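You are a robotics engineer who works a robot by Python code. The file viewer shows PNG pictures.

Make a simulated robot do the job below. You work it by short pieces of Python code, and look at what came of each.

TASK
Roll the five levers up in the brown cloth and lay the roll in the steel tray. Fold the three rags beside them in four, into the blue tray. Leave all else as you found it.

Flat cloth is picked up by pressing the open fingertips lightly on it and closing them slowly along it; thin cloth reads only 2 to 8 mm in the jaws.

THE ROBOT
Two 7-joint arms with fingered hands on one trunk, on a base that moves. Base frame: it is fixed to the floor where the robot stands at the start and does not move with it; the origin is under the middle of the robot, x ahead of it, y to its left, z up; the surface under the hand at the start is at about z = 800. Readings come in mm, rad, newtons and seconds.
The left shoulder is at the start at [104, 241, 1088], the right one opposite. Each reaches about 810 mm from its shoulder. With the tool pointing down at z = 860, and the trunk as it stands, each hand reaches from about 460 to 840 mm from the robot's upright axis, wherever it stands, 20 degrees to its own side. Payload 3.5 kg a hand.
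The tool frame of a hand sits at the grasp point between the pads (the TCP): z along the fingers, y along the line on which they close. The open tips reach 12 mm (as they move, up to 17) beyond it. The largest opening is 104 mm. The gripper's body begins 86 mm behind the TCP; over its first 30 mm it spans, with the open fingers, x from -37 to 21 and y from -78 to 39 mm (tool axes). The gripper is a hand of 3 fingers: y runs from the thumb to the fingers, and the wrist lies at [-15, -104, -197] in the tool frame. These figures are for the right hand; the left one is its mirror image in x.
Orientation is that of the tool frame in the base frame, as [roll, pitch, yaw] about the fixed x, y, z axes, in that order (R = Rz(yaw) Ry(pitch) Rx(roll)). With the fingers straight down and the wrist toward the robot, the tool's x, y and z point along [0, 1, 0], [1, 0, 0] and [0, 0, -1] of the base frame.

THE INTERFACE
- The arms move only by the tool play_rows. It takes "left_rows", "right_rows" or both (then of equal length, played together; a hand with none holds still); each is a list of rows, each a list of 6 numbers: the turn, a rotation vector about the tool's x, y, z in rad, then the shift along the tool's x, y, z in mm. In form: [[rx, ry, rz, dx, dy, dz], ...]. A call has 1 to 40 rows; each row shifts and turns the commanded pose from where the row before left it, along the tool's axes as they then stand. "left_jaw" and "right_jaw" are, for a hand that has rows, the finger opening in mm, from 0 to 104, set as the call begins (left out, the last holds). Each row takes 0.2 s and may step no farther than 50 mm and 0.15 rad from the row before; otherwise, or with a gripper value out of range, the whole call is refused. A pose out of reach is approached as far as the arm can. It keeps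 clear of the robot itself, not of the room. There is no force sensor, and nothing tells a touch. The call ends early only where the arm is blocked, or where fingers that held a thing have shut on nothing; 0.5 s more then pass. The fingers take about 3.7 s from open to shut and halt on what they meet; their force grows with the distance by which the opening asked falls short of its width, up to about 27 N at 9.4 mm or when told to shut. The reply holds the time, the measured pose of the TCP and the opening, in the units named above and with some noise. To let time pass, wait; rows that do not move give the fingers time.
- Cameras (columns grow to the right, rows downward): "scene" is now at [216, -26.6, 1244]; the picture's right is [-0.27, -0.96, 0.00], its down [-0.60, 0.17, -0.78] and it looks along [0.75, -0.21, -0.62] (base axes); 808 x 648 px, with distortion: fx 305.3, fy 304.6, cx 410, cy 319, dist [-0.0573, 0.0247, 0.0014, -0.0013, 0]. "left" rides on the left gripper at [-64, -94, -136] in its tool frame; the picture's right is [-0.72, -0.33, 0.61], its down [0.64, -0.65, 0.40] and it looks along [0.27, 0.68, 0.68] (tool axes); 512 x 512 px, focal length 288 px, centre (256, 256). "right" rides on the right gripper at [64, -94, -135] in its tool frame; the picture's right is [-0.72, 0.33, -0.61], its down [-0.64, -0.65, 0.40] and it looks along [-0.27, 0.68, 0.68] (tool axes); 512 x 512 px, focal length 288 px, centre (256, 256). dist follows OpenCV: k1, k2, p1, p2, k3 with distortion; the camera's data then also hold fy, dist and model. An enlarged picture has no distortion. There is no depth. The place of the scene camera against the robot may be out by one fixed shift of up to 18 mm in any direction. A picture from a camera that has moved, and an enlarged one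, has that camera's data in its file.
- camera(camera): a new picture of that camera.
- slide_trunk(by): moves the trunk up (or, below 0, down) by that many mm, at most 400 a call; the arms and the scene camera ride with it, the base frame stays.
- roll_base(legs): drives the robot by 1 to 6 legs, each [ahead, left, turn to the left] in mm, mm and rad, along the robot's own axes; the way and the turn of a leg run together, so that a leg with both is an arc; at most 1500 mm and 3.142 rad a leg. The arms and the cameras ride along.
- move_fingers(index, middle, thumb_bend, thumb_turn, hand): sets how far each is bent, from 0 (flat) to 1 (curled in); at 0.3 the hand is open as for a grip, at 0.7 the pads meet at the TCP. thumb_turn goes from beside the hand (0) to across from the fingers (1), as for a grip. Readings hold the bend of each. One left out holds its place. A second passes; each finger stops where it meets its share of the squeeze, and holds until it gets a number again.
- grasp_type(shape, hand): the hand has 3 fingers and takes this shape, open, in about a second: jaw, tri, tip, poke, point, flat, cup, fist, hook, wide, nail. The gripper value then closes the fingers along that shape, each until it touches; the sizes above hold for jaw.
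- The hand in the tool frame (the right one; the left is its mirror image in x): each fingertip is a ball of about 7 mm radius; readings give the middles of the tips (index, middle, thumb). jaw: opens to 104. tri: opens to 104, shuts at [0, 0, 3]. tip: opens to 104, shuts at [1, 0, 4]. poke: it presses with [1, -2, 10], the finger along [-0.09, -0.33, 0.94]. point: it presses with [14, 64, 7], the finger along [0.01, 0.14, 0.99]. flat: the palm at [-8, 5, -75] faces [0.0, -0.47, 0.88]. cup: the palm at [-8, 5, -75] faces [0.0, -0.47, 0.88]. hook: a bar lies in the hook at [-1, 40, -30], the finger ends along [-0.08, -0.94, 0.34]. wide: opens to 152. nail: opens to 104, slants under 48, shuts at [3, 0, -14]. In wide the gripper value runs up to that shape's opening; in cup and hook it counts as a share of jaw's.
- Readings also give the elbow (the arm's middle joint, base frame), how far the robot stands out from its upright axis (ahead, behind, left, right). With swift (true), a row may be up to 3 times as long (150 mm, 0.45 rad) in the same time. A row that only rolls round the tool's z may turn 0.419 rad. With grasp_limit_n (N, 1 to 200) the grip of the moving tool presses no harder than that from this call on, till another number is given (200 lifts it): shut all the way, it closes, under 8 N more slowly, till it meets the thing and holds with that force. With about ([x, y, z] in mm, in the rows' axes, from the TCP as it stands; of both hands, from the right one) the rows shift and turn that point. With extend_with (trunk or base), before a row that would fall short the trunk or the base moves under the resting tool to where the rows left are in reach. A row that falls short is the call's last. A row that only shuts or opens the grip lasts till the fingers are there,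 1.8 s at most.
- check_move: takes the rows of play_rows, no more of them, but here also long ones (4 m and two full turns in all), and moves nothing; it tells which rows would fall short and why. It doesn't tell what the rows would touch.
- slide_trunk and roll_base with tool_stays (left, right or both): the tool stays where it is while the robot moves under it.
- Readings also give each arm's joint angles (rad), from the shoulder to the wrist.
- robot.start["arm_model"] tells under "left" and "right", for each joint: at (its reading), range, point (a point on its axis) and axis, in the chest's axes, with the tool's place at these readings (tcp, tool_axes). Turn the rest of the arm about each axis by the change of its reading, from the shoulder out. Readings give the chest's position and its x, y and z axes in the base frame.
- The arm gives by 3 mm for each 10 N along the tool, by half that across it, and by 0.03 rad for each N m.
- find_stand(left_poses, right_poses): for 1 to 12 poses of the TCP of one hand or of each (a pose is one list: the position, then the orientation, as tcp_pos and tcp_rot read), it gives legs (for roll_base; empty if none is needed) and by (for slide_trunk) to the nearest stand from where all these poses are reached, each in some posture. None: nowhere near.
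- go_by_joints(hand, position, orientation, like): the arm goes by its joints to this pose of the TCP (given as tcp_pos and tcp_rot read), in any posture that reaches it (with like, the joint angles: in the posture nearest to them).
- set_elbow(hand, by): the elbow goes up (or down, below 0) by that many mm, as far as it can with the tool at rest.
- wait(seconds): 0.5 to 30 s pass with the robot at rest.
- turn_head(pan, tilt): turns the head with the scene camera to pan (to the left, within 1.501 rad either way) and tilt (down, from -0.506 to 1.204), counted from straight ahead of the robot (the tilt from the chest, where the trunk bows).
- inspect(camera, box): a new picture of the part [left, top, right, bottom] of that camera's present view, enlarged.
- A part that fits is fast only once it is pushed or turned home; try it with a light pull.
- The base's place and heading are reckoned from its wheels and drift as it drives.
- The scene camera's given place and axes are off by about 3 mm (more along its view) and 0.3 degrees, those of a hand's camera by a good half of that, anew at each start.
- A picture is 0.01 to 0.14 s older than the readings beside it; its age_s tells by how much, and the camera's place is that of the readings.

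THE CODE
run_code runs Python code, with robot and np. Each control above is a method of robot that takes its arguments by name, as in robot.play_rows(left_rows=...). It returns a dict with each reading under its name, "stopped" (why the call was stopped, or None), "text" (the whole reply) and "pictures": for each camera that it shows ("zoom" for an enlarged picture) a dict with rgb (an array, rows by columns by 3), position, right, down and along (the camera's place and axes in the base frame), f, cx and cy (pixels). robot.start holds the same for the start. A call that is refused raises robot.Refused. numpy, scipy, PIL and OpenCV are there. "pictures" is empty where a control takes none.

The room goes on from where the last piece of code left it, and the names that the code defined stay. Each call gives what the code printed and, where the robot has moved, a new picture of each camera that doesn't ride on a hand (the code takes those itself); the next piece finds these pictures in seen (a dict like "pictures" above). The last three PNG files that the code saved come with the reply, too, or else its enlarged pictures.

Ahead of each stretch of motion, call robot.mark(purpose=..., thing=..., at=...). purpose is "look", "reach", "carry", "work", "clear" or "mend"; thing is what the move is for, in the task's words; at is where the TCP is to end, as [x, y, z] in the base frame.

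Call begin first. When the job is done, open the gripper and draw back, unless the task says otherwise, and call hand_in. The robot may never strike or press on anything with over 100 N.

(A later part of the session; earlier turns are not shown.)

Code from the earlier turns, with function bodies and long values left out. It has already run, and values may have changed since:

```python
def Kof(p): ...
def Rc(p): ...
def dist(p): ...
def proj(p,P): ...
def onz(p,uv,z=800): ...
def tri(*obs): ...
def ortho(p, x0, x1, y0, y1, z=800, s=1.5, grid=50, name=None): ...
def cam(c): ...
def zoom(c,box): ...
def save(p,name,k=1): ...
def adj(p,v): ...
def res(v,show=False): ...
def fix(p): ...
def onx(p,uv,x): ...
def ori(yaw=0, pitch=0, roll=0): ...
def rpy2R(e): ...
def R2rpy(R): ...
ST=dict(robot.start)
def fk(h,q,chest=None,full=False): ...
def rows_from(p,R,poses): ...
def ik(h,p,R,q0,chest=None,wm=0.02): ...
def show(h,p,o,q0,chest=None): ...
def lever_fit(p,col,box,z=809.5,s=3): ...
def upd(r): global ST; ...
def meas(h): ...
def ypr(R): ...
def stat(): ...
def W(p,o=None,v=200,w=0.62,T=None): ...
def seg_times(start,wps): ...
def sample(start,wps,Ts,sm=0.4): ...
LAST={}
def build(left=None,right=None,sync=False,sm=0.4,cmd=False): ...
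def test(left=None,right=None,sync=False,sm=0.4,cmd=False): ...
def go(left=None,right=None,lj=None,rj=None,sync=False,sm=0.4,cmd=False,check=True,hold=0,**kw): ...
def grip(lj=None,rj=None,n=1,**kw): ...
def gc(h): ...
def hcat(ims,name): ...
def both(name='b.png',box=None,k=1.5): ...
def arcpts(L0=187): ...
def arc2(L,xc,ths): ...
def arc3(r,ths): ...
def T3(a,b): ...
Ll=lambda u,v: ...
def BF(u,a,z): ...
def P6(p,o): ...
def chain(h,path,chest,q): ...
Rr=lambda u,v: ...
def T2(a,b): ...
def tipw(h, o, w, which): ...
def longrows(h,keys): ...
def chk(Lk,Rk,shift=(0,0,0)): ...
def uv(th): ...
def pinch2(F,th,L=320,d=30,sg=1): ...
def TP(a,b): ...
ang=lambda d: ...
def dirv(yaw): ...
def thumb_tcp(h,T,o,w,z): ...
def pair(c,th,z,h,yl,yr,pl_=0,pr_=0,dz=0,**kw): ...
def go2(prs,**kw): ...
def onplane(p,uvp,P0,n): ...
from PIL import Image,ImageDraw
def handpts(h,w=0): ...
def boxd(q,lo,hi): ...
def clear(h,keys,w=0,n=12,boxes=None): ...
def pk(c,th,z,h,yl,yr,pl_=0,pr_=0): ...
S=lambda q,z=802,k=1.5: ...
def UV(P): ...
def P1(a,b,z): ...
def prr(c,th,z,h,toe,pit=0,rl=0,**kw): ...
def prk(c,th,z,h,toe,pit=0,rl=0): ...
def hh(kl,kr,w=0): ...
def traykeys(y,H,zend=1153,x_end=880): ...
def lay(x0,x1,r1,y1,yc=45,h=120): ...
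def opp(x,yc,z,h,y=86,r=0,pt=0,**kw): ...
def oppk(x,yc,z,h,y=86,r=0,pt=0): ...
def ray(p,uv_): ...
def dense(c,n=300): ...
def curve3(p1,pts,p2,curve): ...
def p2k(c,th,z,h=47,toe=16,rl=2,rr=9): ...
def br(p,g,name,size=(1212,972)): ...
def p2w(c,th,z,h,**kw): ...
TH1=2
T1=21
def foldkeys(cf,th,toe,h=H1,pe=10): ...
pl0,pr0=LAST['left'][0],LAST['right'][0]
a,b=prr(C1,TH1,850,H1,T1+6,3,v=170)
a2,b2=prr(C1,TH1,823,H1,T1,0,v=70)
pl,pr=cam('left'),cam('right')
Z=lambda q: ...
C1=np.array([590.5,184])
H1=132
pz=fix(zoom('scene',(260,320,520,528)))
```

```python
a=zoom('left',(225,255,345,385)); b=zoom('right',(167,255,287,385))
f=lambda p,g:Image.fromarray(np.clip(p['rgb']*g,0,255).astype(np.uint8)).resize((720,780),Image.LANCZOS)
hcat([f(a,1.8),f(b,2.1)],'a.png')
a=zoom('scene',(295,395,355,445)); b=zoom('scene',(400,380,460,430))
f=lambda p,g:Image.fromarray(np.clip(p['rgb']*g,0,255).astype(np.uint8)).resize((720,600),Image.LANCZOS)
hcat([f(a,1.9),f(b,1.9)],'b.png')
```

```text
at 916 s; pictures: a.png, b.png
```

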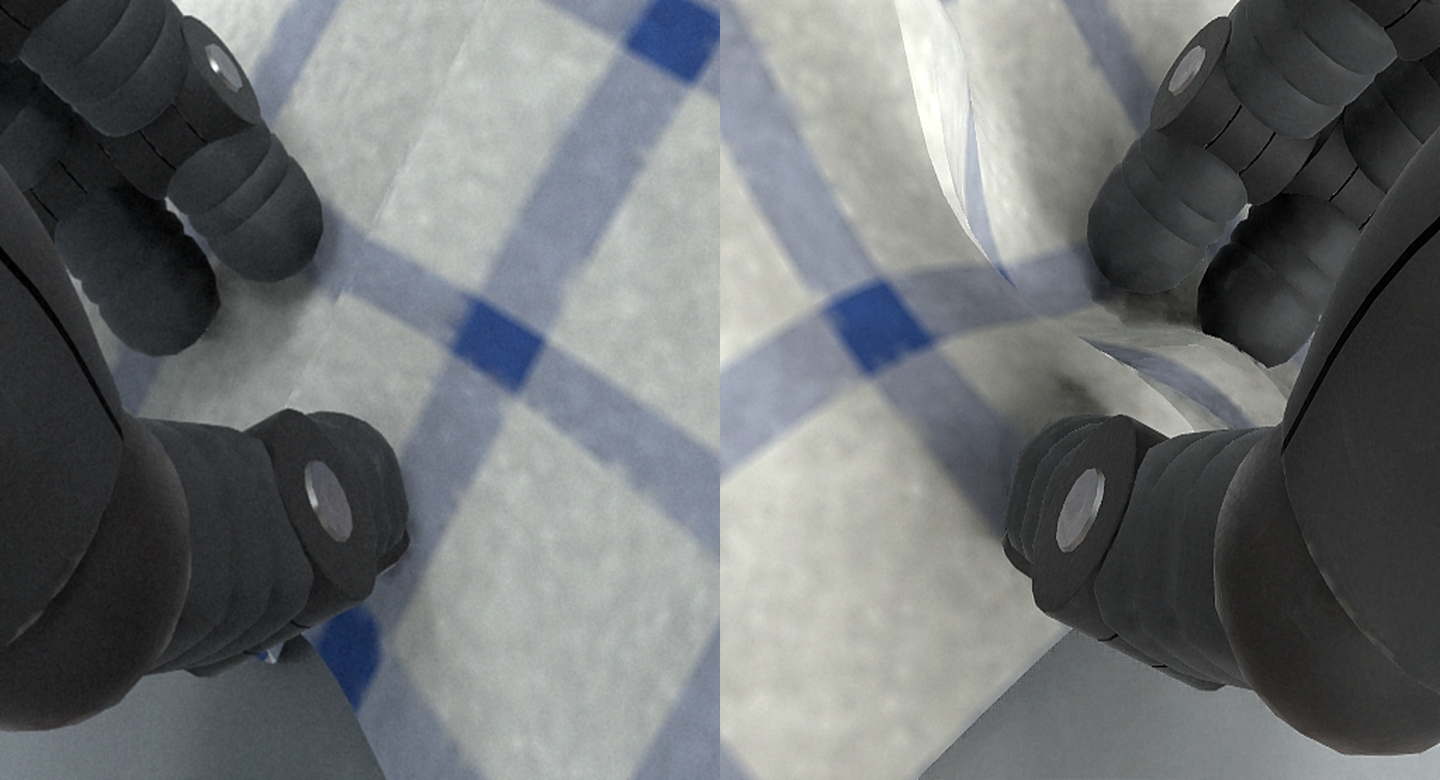

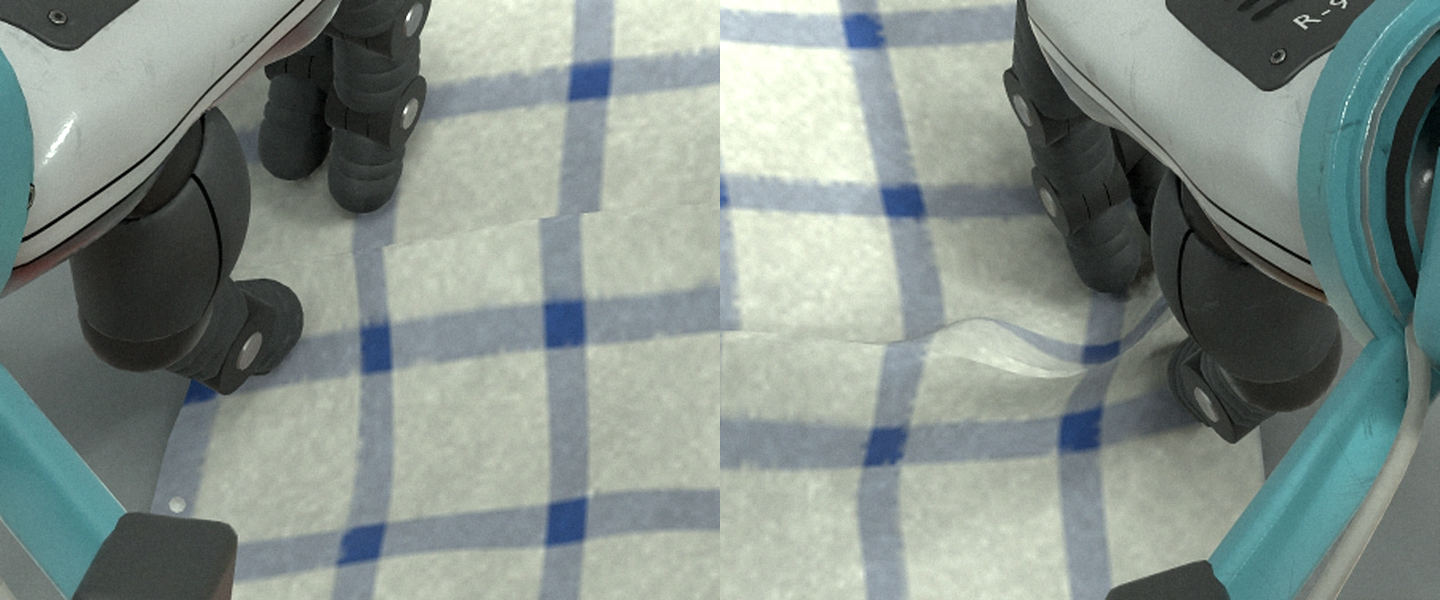

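```python
a,b=prr(C1,TH1,810,H1,T1,0)
robot.mark(purpose='mend',thing='checked rag',at=np.round(a['p']).tolist())
go(left=[W(a['p']+[0,0,1.0],a['R'],T=0.3),W(a['p']+[0,0,1.0],a['R'],T=2.3)],right=[W(b['p'],b['R'],T=0.3),W(b['p'],b['R'],T=2.3)],sync=True,lj=60,rj=0,cmd=True)
both('a.png')
pz=fix(zoom('scene',(260,320,520,528))); save(pz,'b.png',1.5)
```

```text
left at [586.2 314.8 812.7] [-19.   -0.2  -0.1] err [ 0.3 -1.1  1.7] w 39.8 tips [[-6.4, 28.2, 4.5], [11.2, 28.1, 2.5], [0.1, -24.7, 3.1]]
right at [596.9  51.5 812.1] [23.2  0.3 -0. ] err [ 1.8 -0.6  2.1] w 6.2 tips [[5.9, 6.3, 2.6], [-10.2, 7.8, 2.8], [1.2, -9.1, 0.5]]
["left joints allow a turn about the tool's z of: [3.142, -3.316]", "right joints allow a turn about the tool's z of: [1.92, -0.698]"]
at 920 s; pictures: scene, a.png, b.png
```

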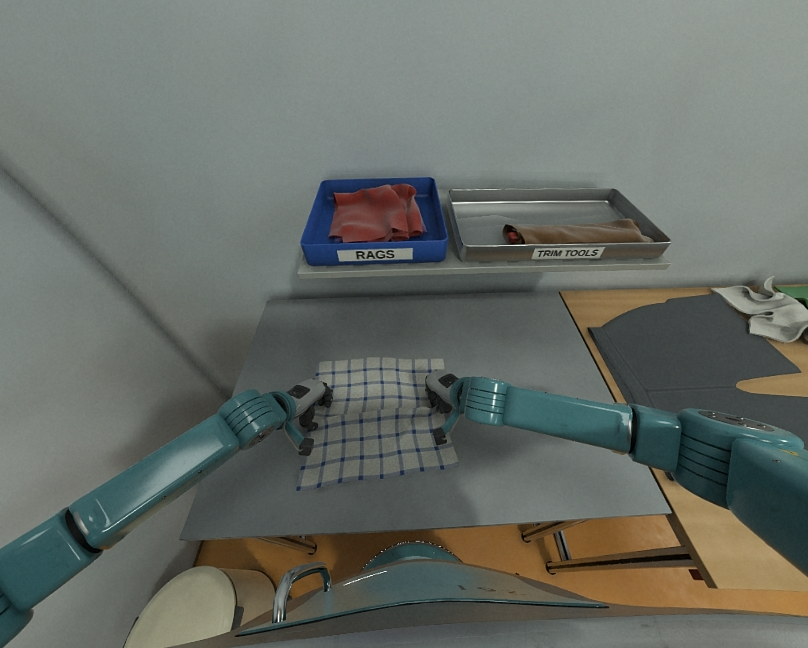

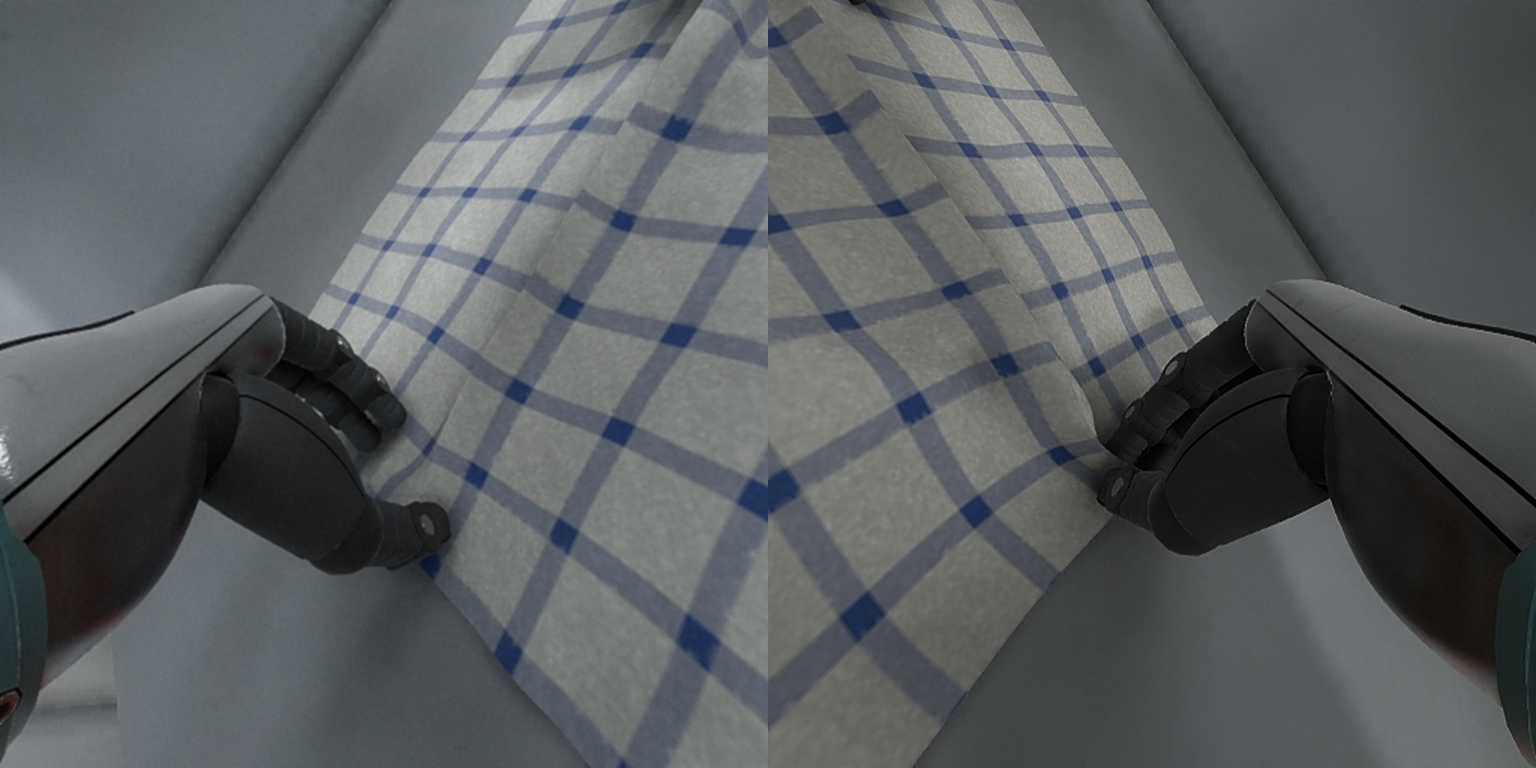

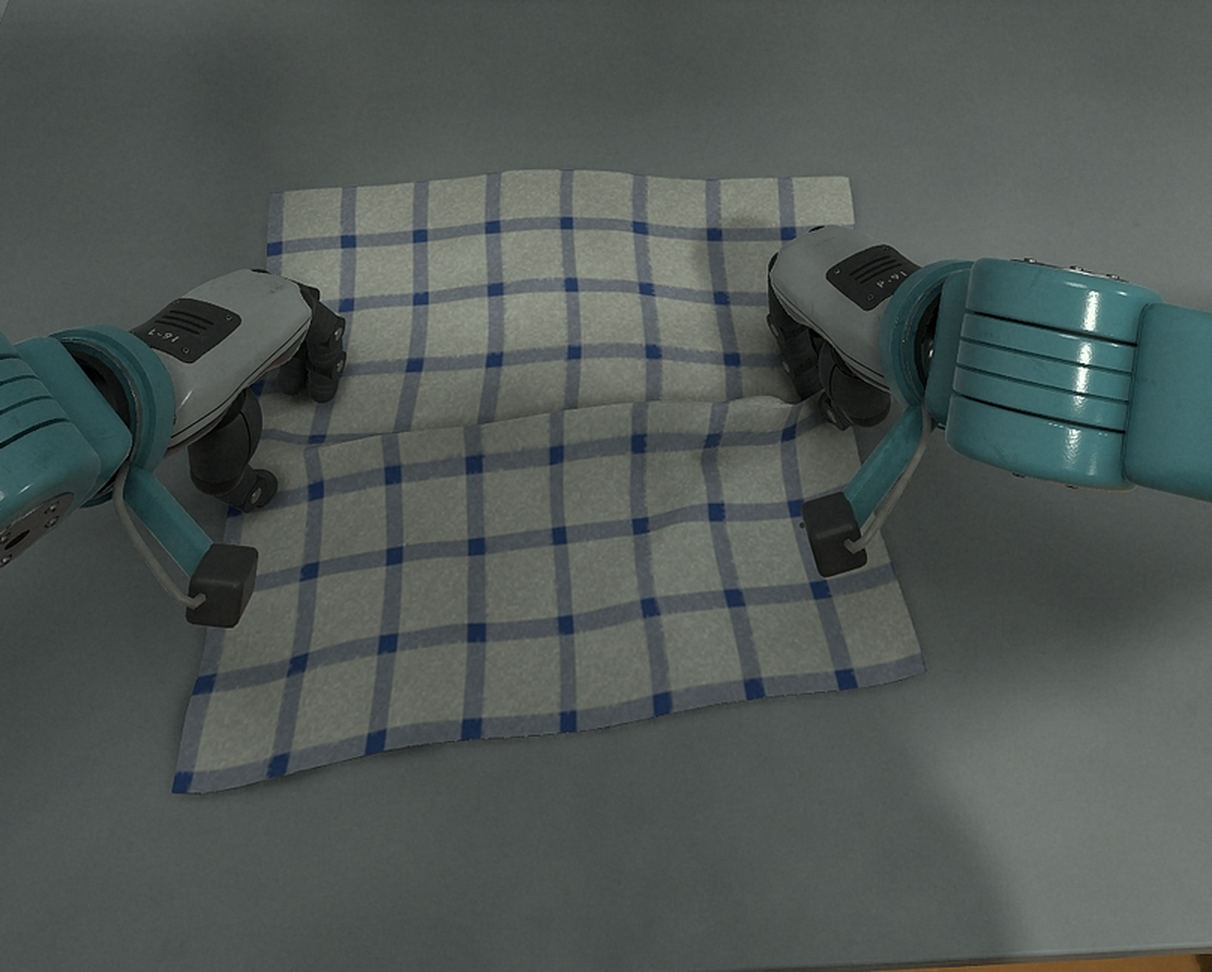

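```python
go(left=[W(a['p']+[1,3,11],(-10,0),v=30)],lj=42,cmd=True)
pl=cam('left')
zl=zoom('left',(215,245,365,405)); br(zl,1.8,'a.png',(900,960))
o=ortho(pl,520,660,260,370,z=803,s=6,grid=10,name='b.png')
```

```text
left at [586.8 318.2 821.1] [-9.9 -0.1 -0.2] err [-0.1 -0.7  0.1] w 42.9 tips [[-6.4, 28.2, 4.5], [11.2, 28.1, 2.5], [0.1, -29.6, 2.6]]
["left joints allow a turn about the tool's z of: [3.491, -3.142]"]
at 921 s; pictures: scene, a.png, b.png
```

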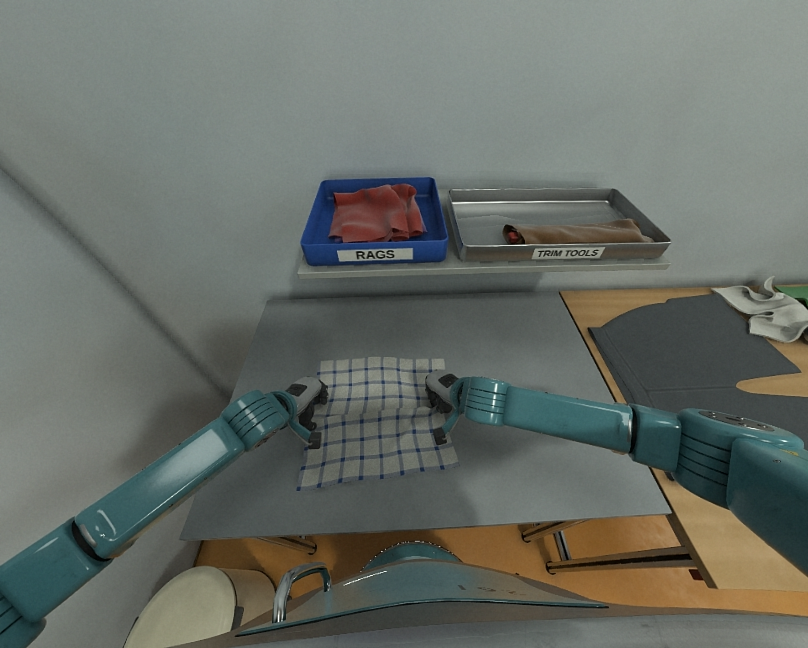

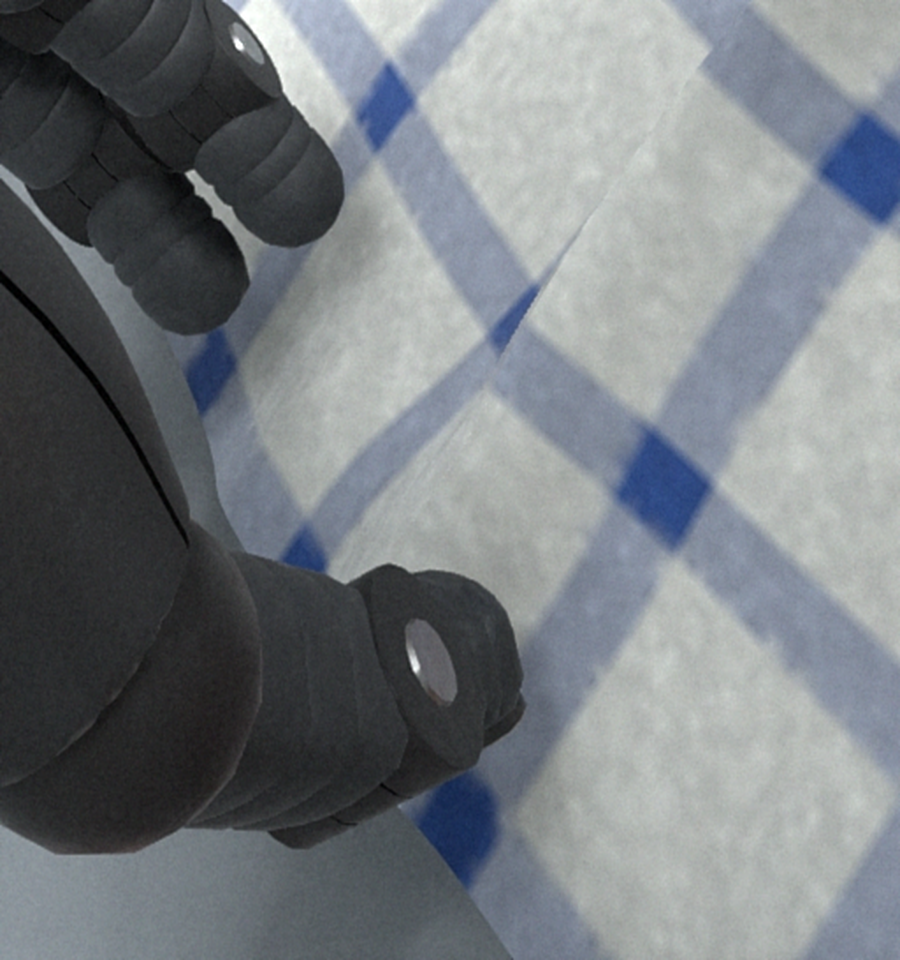

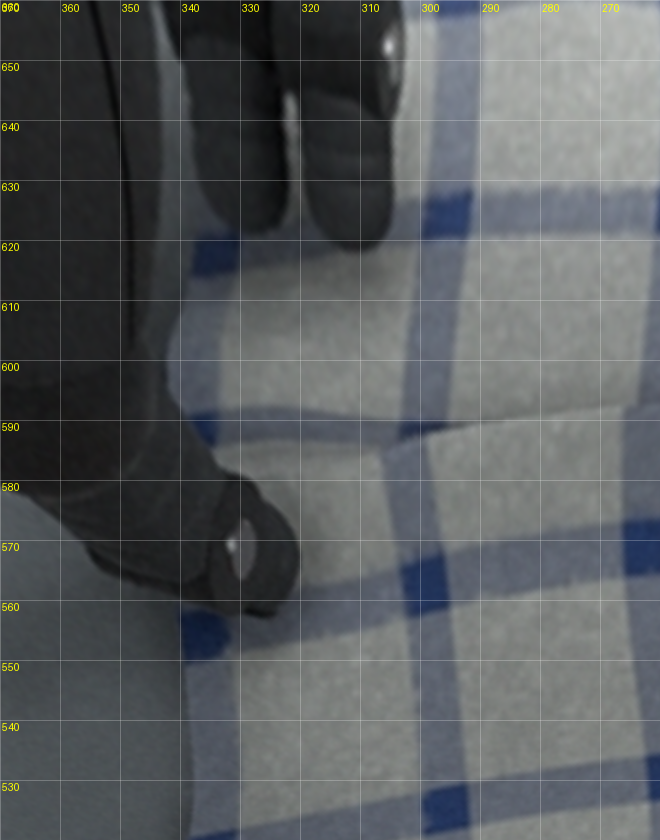

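```python
oo=(-6,8); T=np.array([568.5,324.])
q0=thumb_tcp('left',T,oo,30,808.3); q1=thumb_tcp('left',T,(-6,0),30,806.3); print(q0,q1)
robot.mark(purpose='reach',thing='checked rag',at=np.round(q1).tolist())
go(left=[W(q0+[0,0,12],oo,T=0.8),W(q0,oo,v=20),W(q1,(-6,0),v=15,w=0.25)],lj=30,cmd=True)
zl=zoom('left',(215,245,365,405)); br(zl,1.8,'a.png',(900,960))
pz=fix(zoom('scene',(280,370,400,466))); br(pz,1.7,'b.png')
```

```text
[590.7 321.7 814.5] [591.4 321.6 809.3]
left at [593.  320.4 812.9] [-6.   0.2 -0.1] err [ 1.6 -1.2  3.6] w 27.7 tips [[-5.6, 20.9, 3.3], [10.4, 21.8, 4.2], [-0.3, -23.3, 2.9]]
["left joints allow a turn about the tool's z of: [3.316, -2.967]"]
at 924 s; pictures: scene, a.png, b.png
```

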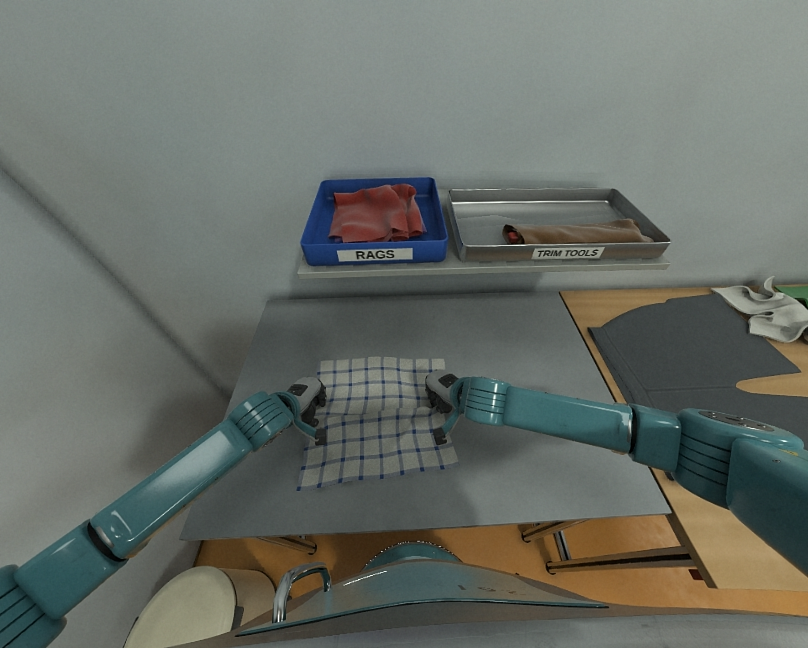

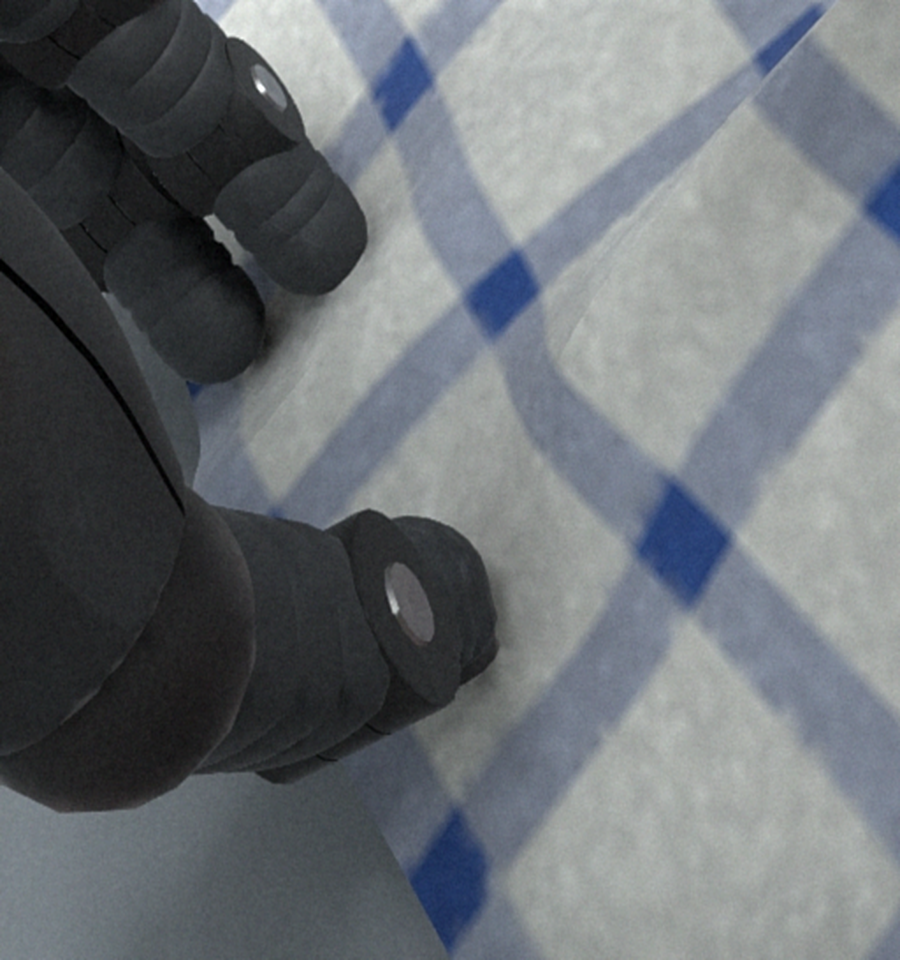

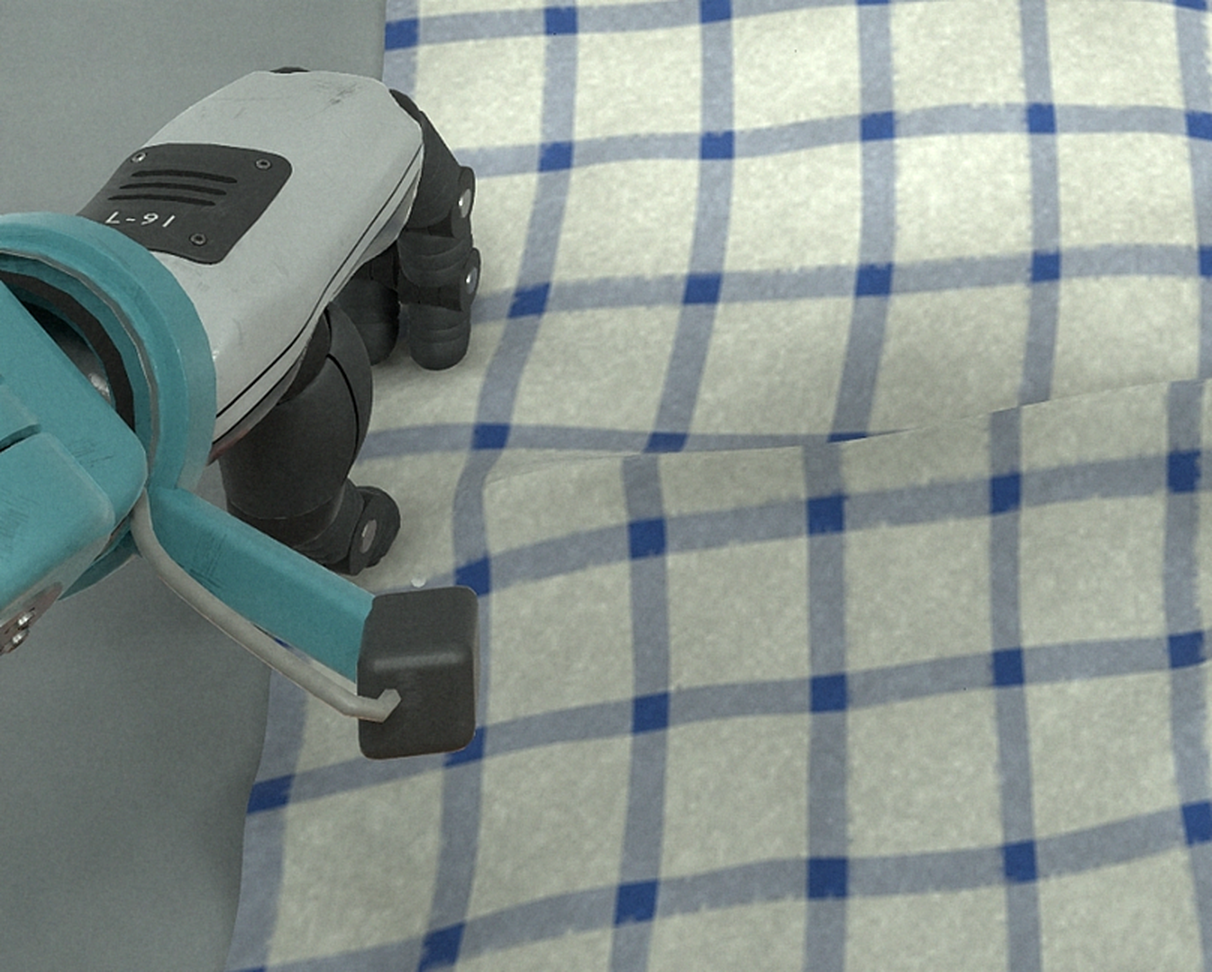

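```python
go(left=[W(q1+[0,0,0.4],(-6,0),T=0.6)],lj=20,cmd=True)
zl=zoom('left',(215,245,365,405)); br(zl,1.8,'a.png',(900,960))
pz=fix(zoom('scene',(280,370,400,466))); br(pz,1.7,'b.png')
```

```text
left at [591.7 320.4 811.7] [-6.   0.2 -0.1] err [ 0.3 -1.2  2. ] w 13.6 tips [[-6.4, 10.2, 2.7], [10.9, 12.6, 2.7], [-0.4, -11.2, 1.4]]
["left joints allow a turn about the tool's z of: [3.316, -2.967]"]
at 926 s; pictures: scene, a.png, b.png
```

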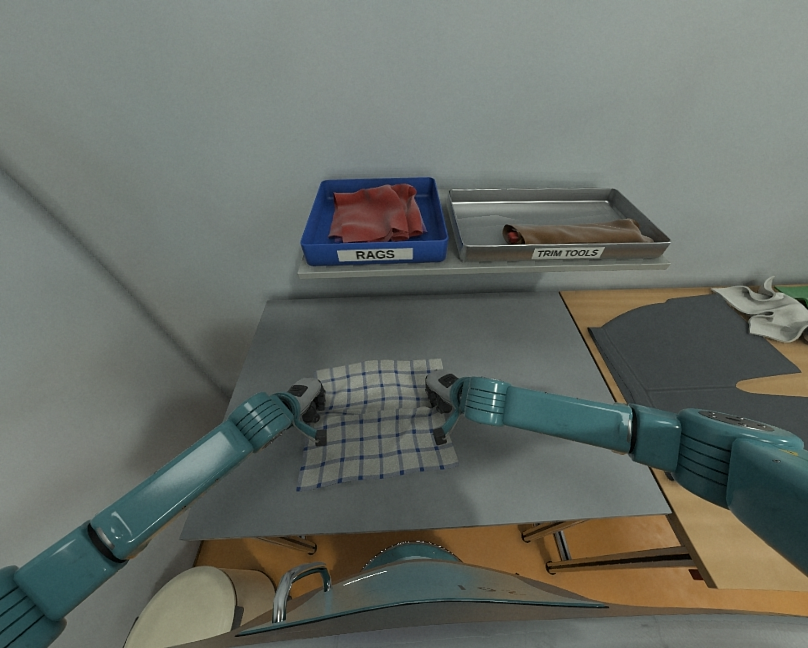

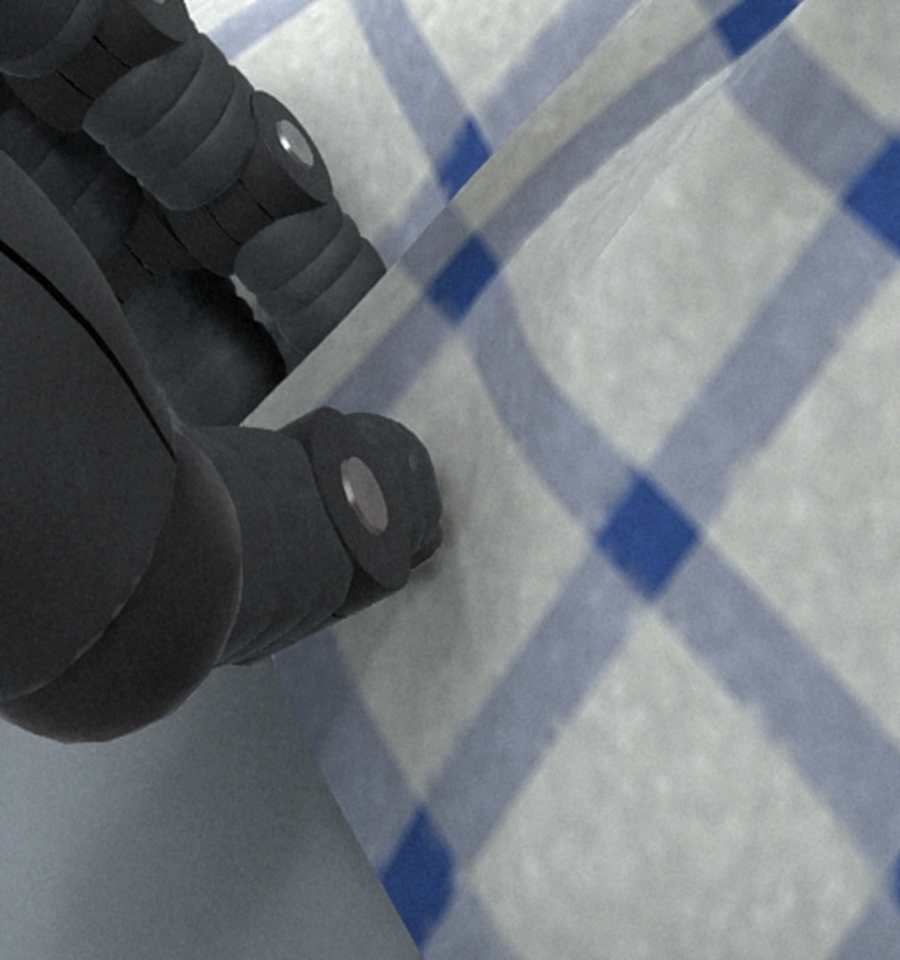

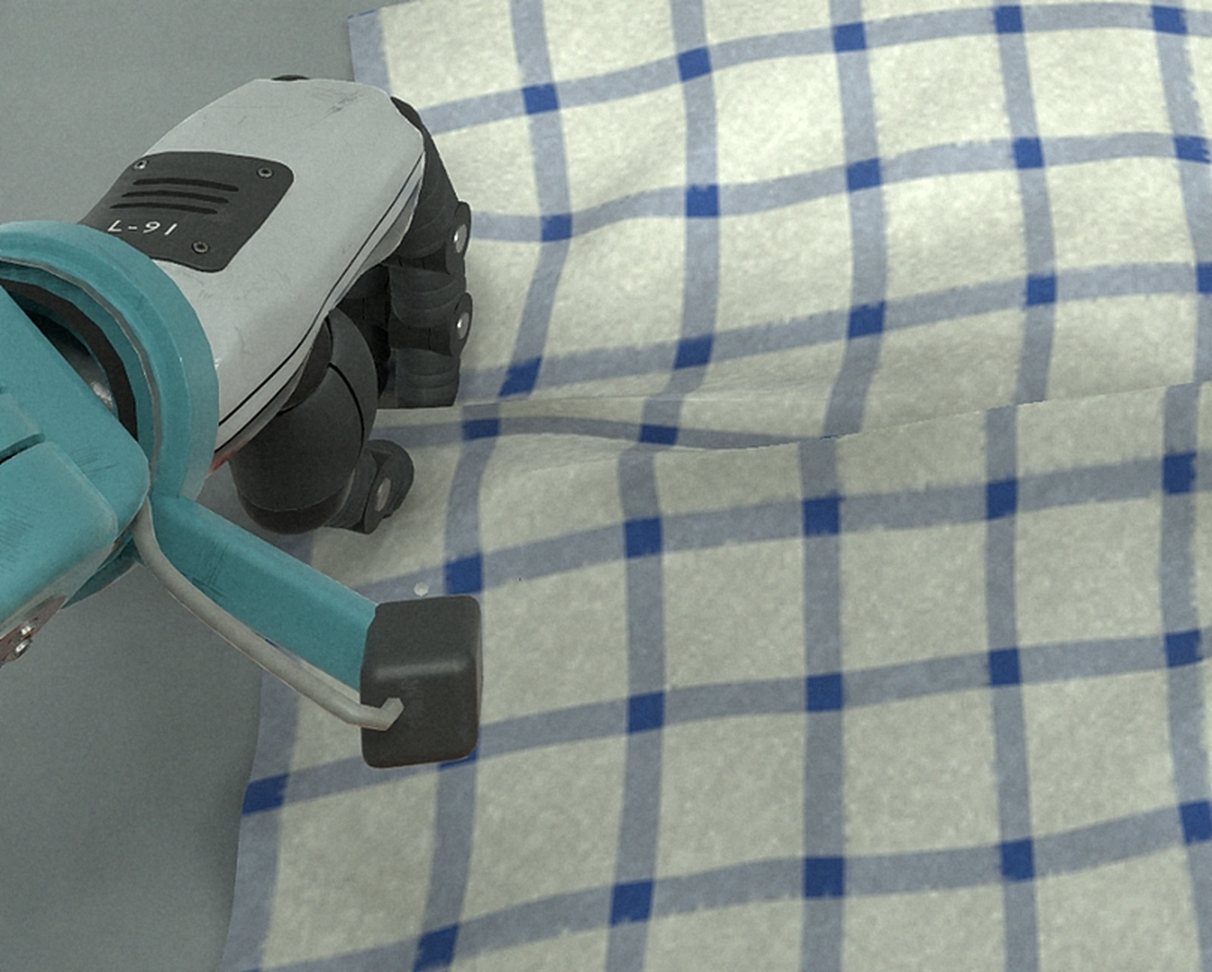

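```python
zr=zoom('right',(160,230,300,380)); br(zr,2.2,'a.png',(900,960))
pz2=fix(zoom('scene',(385,378,465,442))); br(pz2,1.8,'b.png')
pz=fix(zoom('scene',(260,320,520,528)))
ortho(pz,420,760,0,380,z=802,s=2.6,name='c.png')
```

```text
at 926 s; pictures: a.png, b.png, c.png
```

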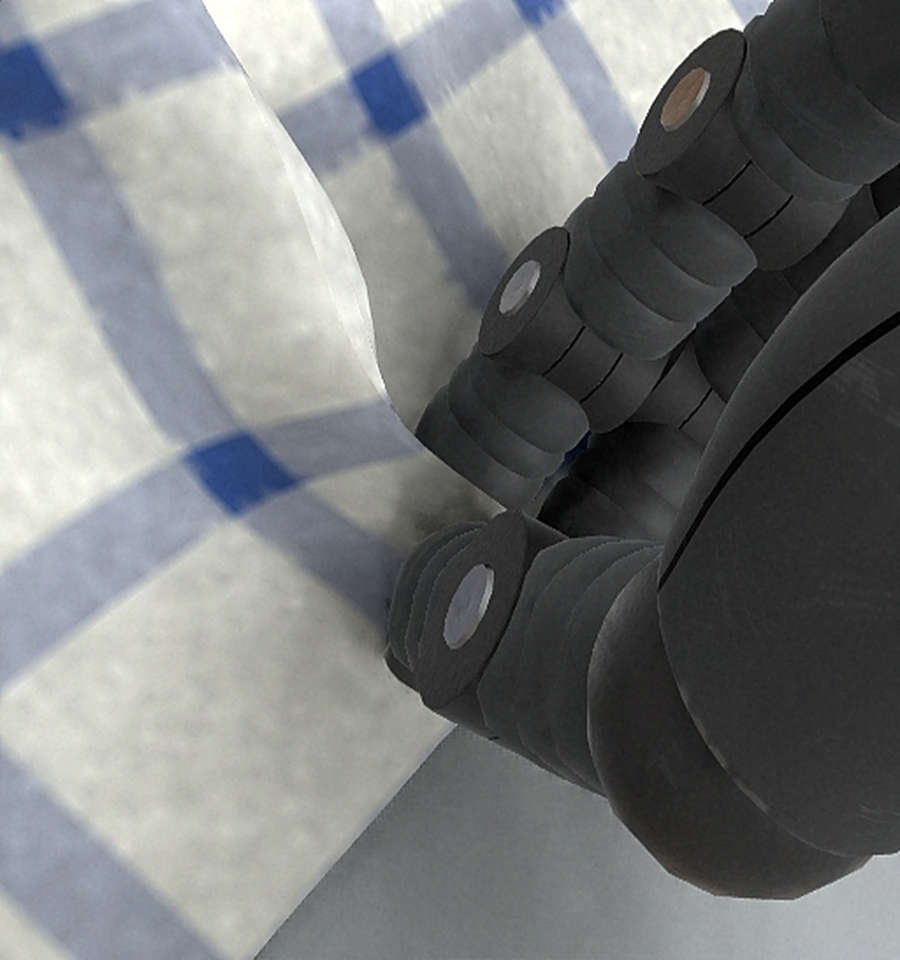

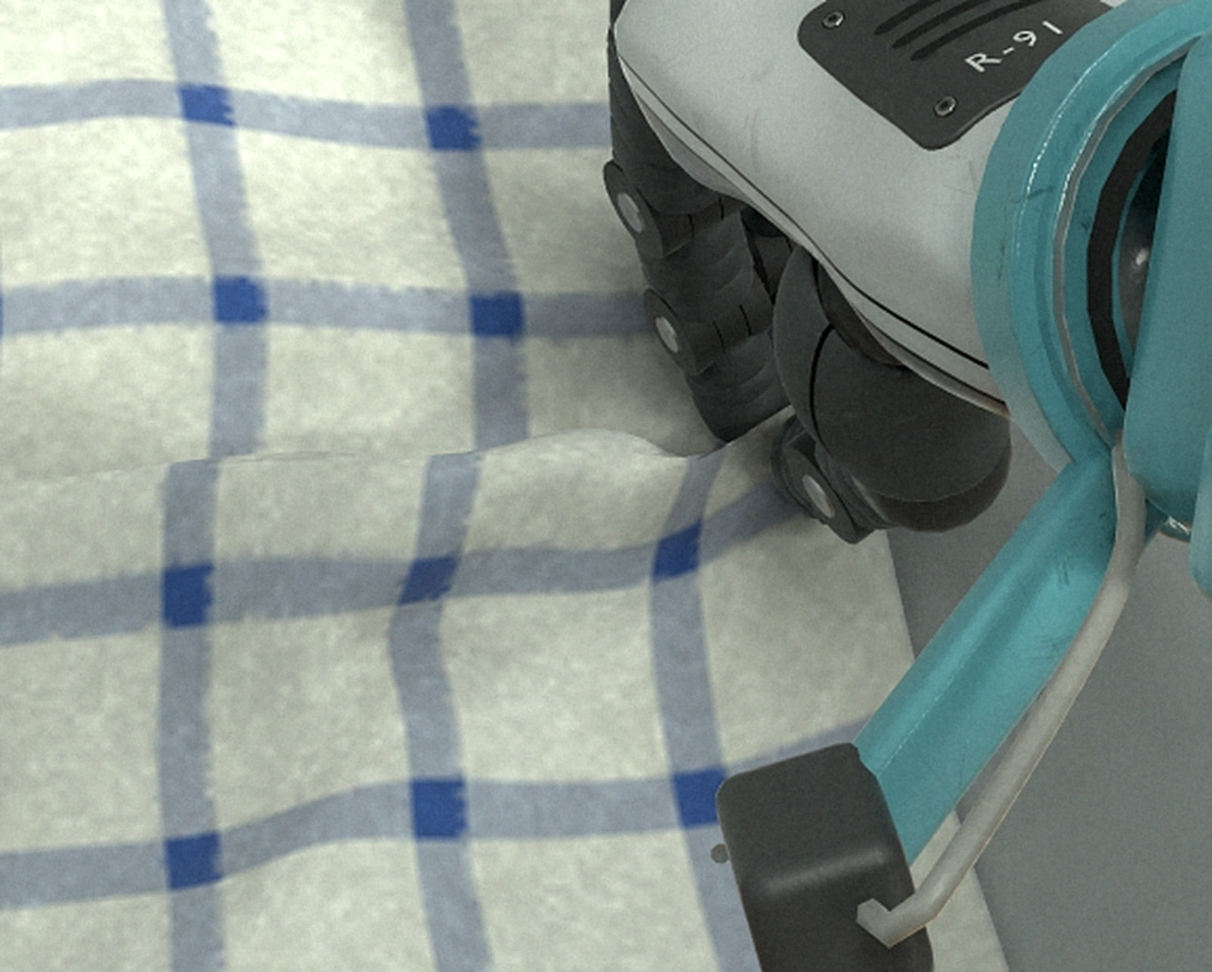

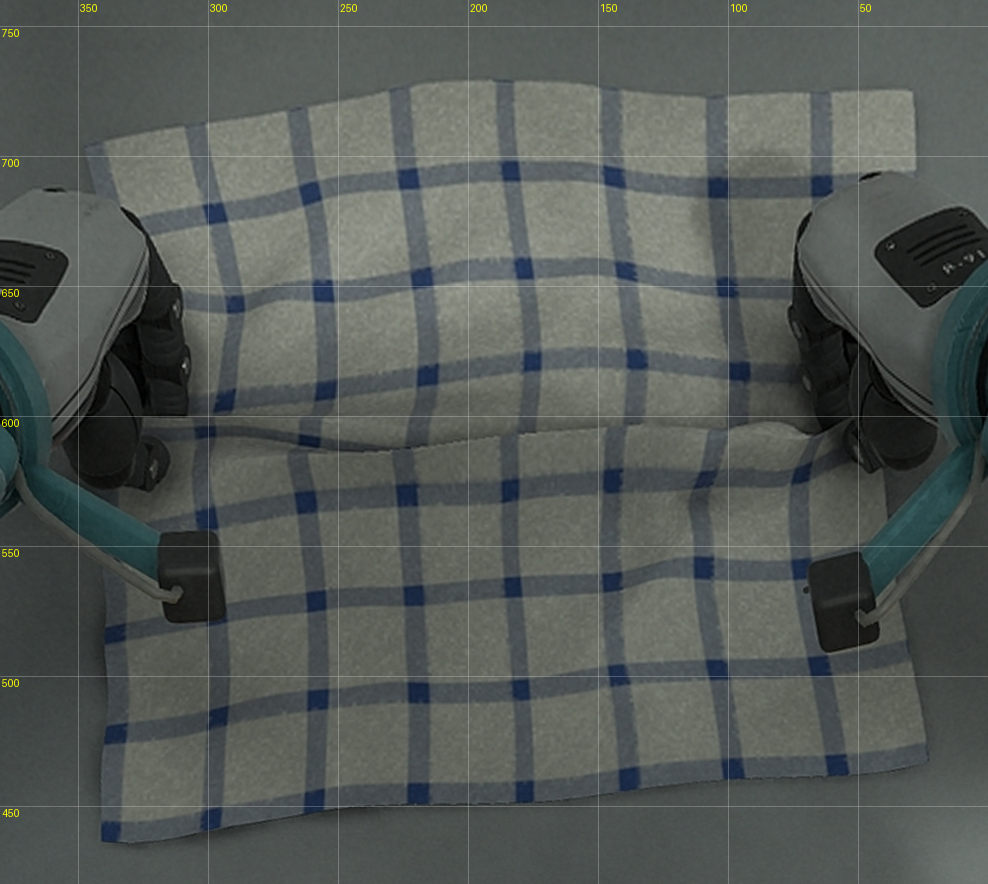

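```python
F=meas('left')[0]+meas('left')[1]@np.array([2.5,11.4,2.7]); print(F)
def fin_tcp(F,o,yf,z): return np.array([F[0],F[1],z])-ori(*o)@np.array([2.5,yf,3.5])
qa=fin_tcp(F,(-6,-14),12,806.8); qb=fin_tcp(F,(-6,-12),19.5,806.8); qc=fin_tcp(F,(-6,1),19.5,806.0); print(qa,qb,qc)
robot.mark(purpose='mend',thing='checked rag',at=np.round(qc).tolist())
go(left=[W(qa,(-6,-14),T=0.6)],cmd=True)
go(left=[W(qb,(-6,-12),T=0.8),W(qc,(-6,1),T=0.8)],lj=27,cmd=True)
zl=zoom('left',(215,245,365,405)); br(zl,1.8,'a.png',(900,960))
pz=fix(zoom('scene',(280,370,400,466))); br(pz,1.7,'b.png')
```

```text
[603.3 321.7 809. ]
[592.3 320.3 813.1] [584.8 321.1 814.3] [583.6 321.2 809.2]
left at [592.8 319.6 814.9] [ -6.2 -13.7  -0.2] err [ 0.5 -0.7  1.8] w 13.0 tips [[-6.8, 12.0, 4.4], [10.9, 12.6, 2.7], [0.8, -13.2, 3.0]]
["left joints allow a turn about the tool's z of: [1.745, -2.094]"]
left at [583.9 319.9 811.6] [-6.1  1.1  0. ] err [ 0.3 -1.3  2.4] w 25.1 tips [[-5.5, 17.4, 3.6], [11.4, 17.4, 3.7], [-0.8, -14.4, 1.2]]
["left joints allow a turn about the tool's z of: [3.491, -3.142]"]
at 930 s; pictures: scene, a.png, b.png
```

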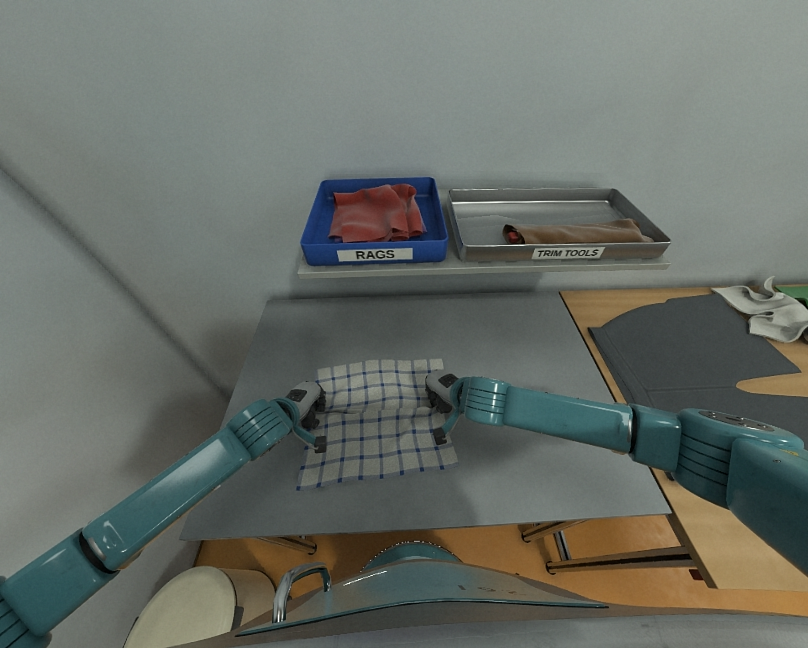

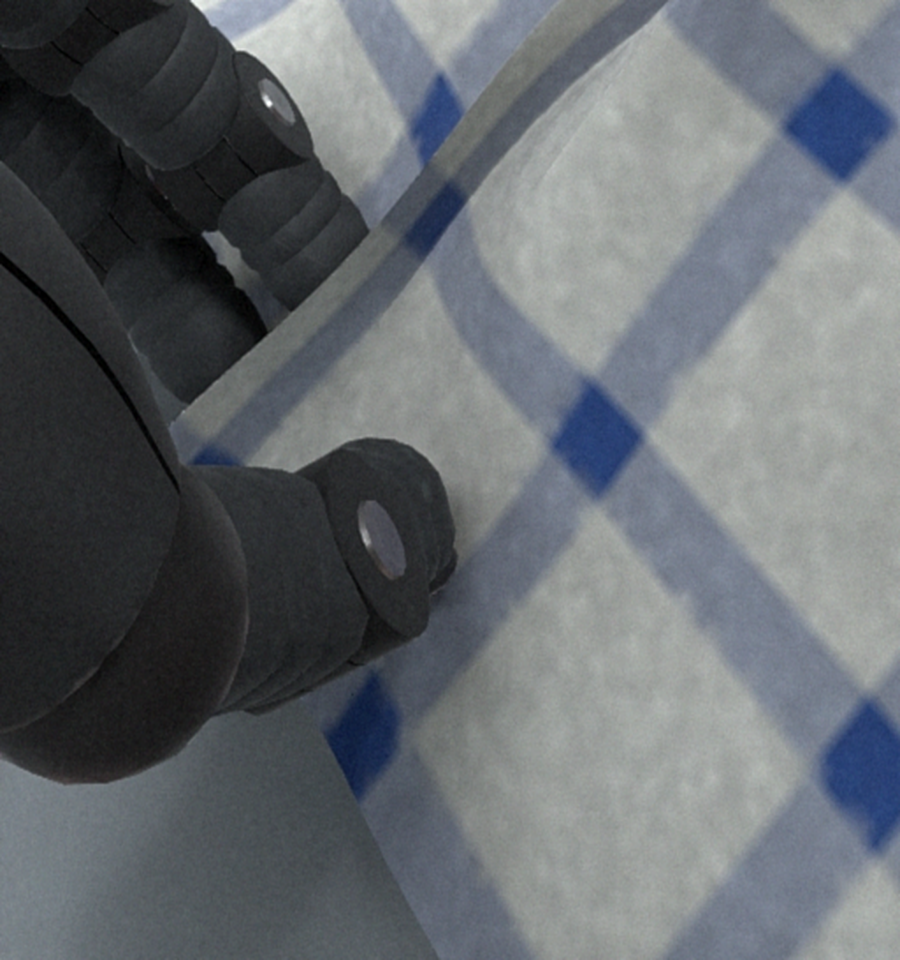

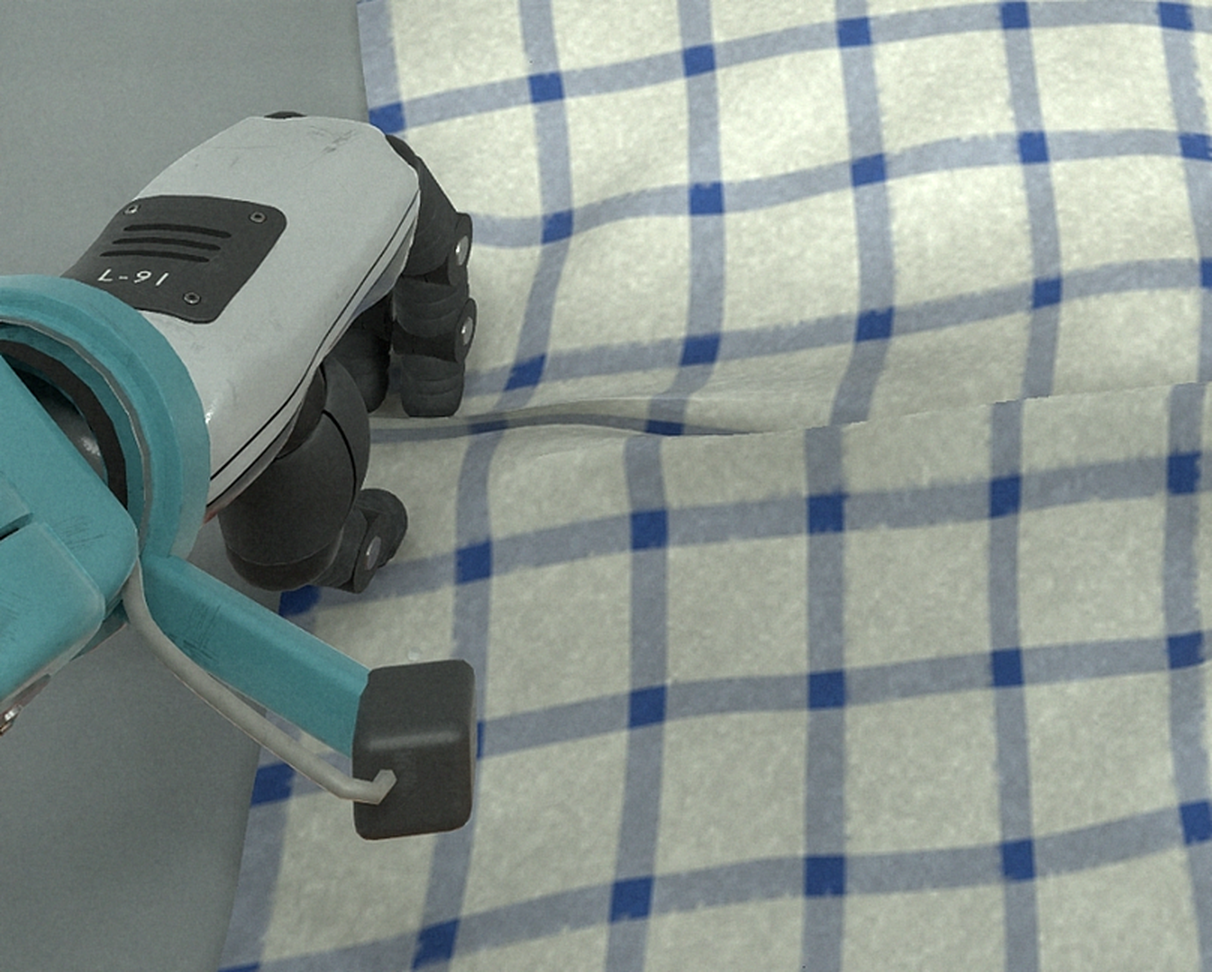

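```python
qd=np.array([590,320.5,809.8])
go(left=[W(qd,(-6,0),T=1.0),W(qd+[0,0,0.4],(-6,0),T=0.4)],lj=0,cmd=True)
zl=zoom('left',(215,245,365,405)); br(zl,1.8,'c.png',(900,960))
print(ST['left_fingertips'])
```

```text
left at [590.1 319.  811.9] [-6.1  0.1 -0.3] err [ 0.1 -1.5  1.7] w 8.1 tips [[-6.4, 9.0, 2.7], [10.0, 8.3, 2.1], [-3.4, -3.3, -0.1]]
["left joints allow a turn about the tool's z of: [3.316, -2.967]"]
[[-6.4, 9.0, 2.7], [10.0, 8.3, 2.1], [-3.4, -3.3, -0.1]]
at 932 s; pictures: scene, c.png
```

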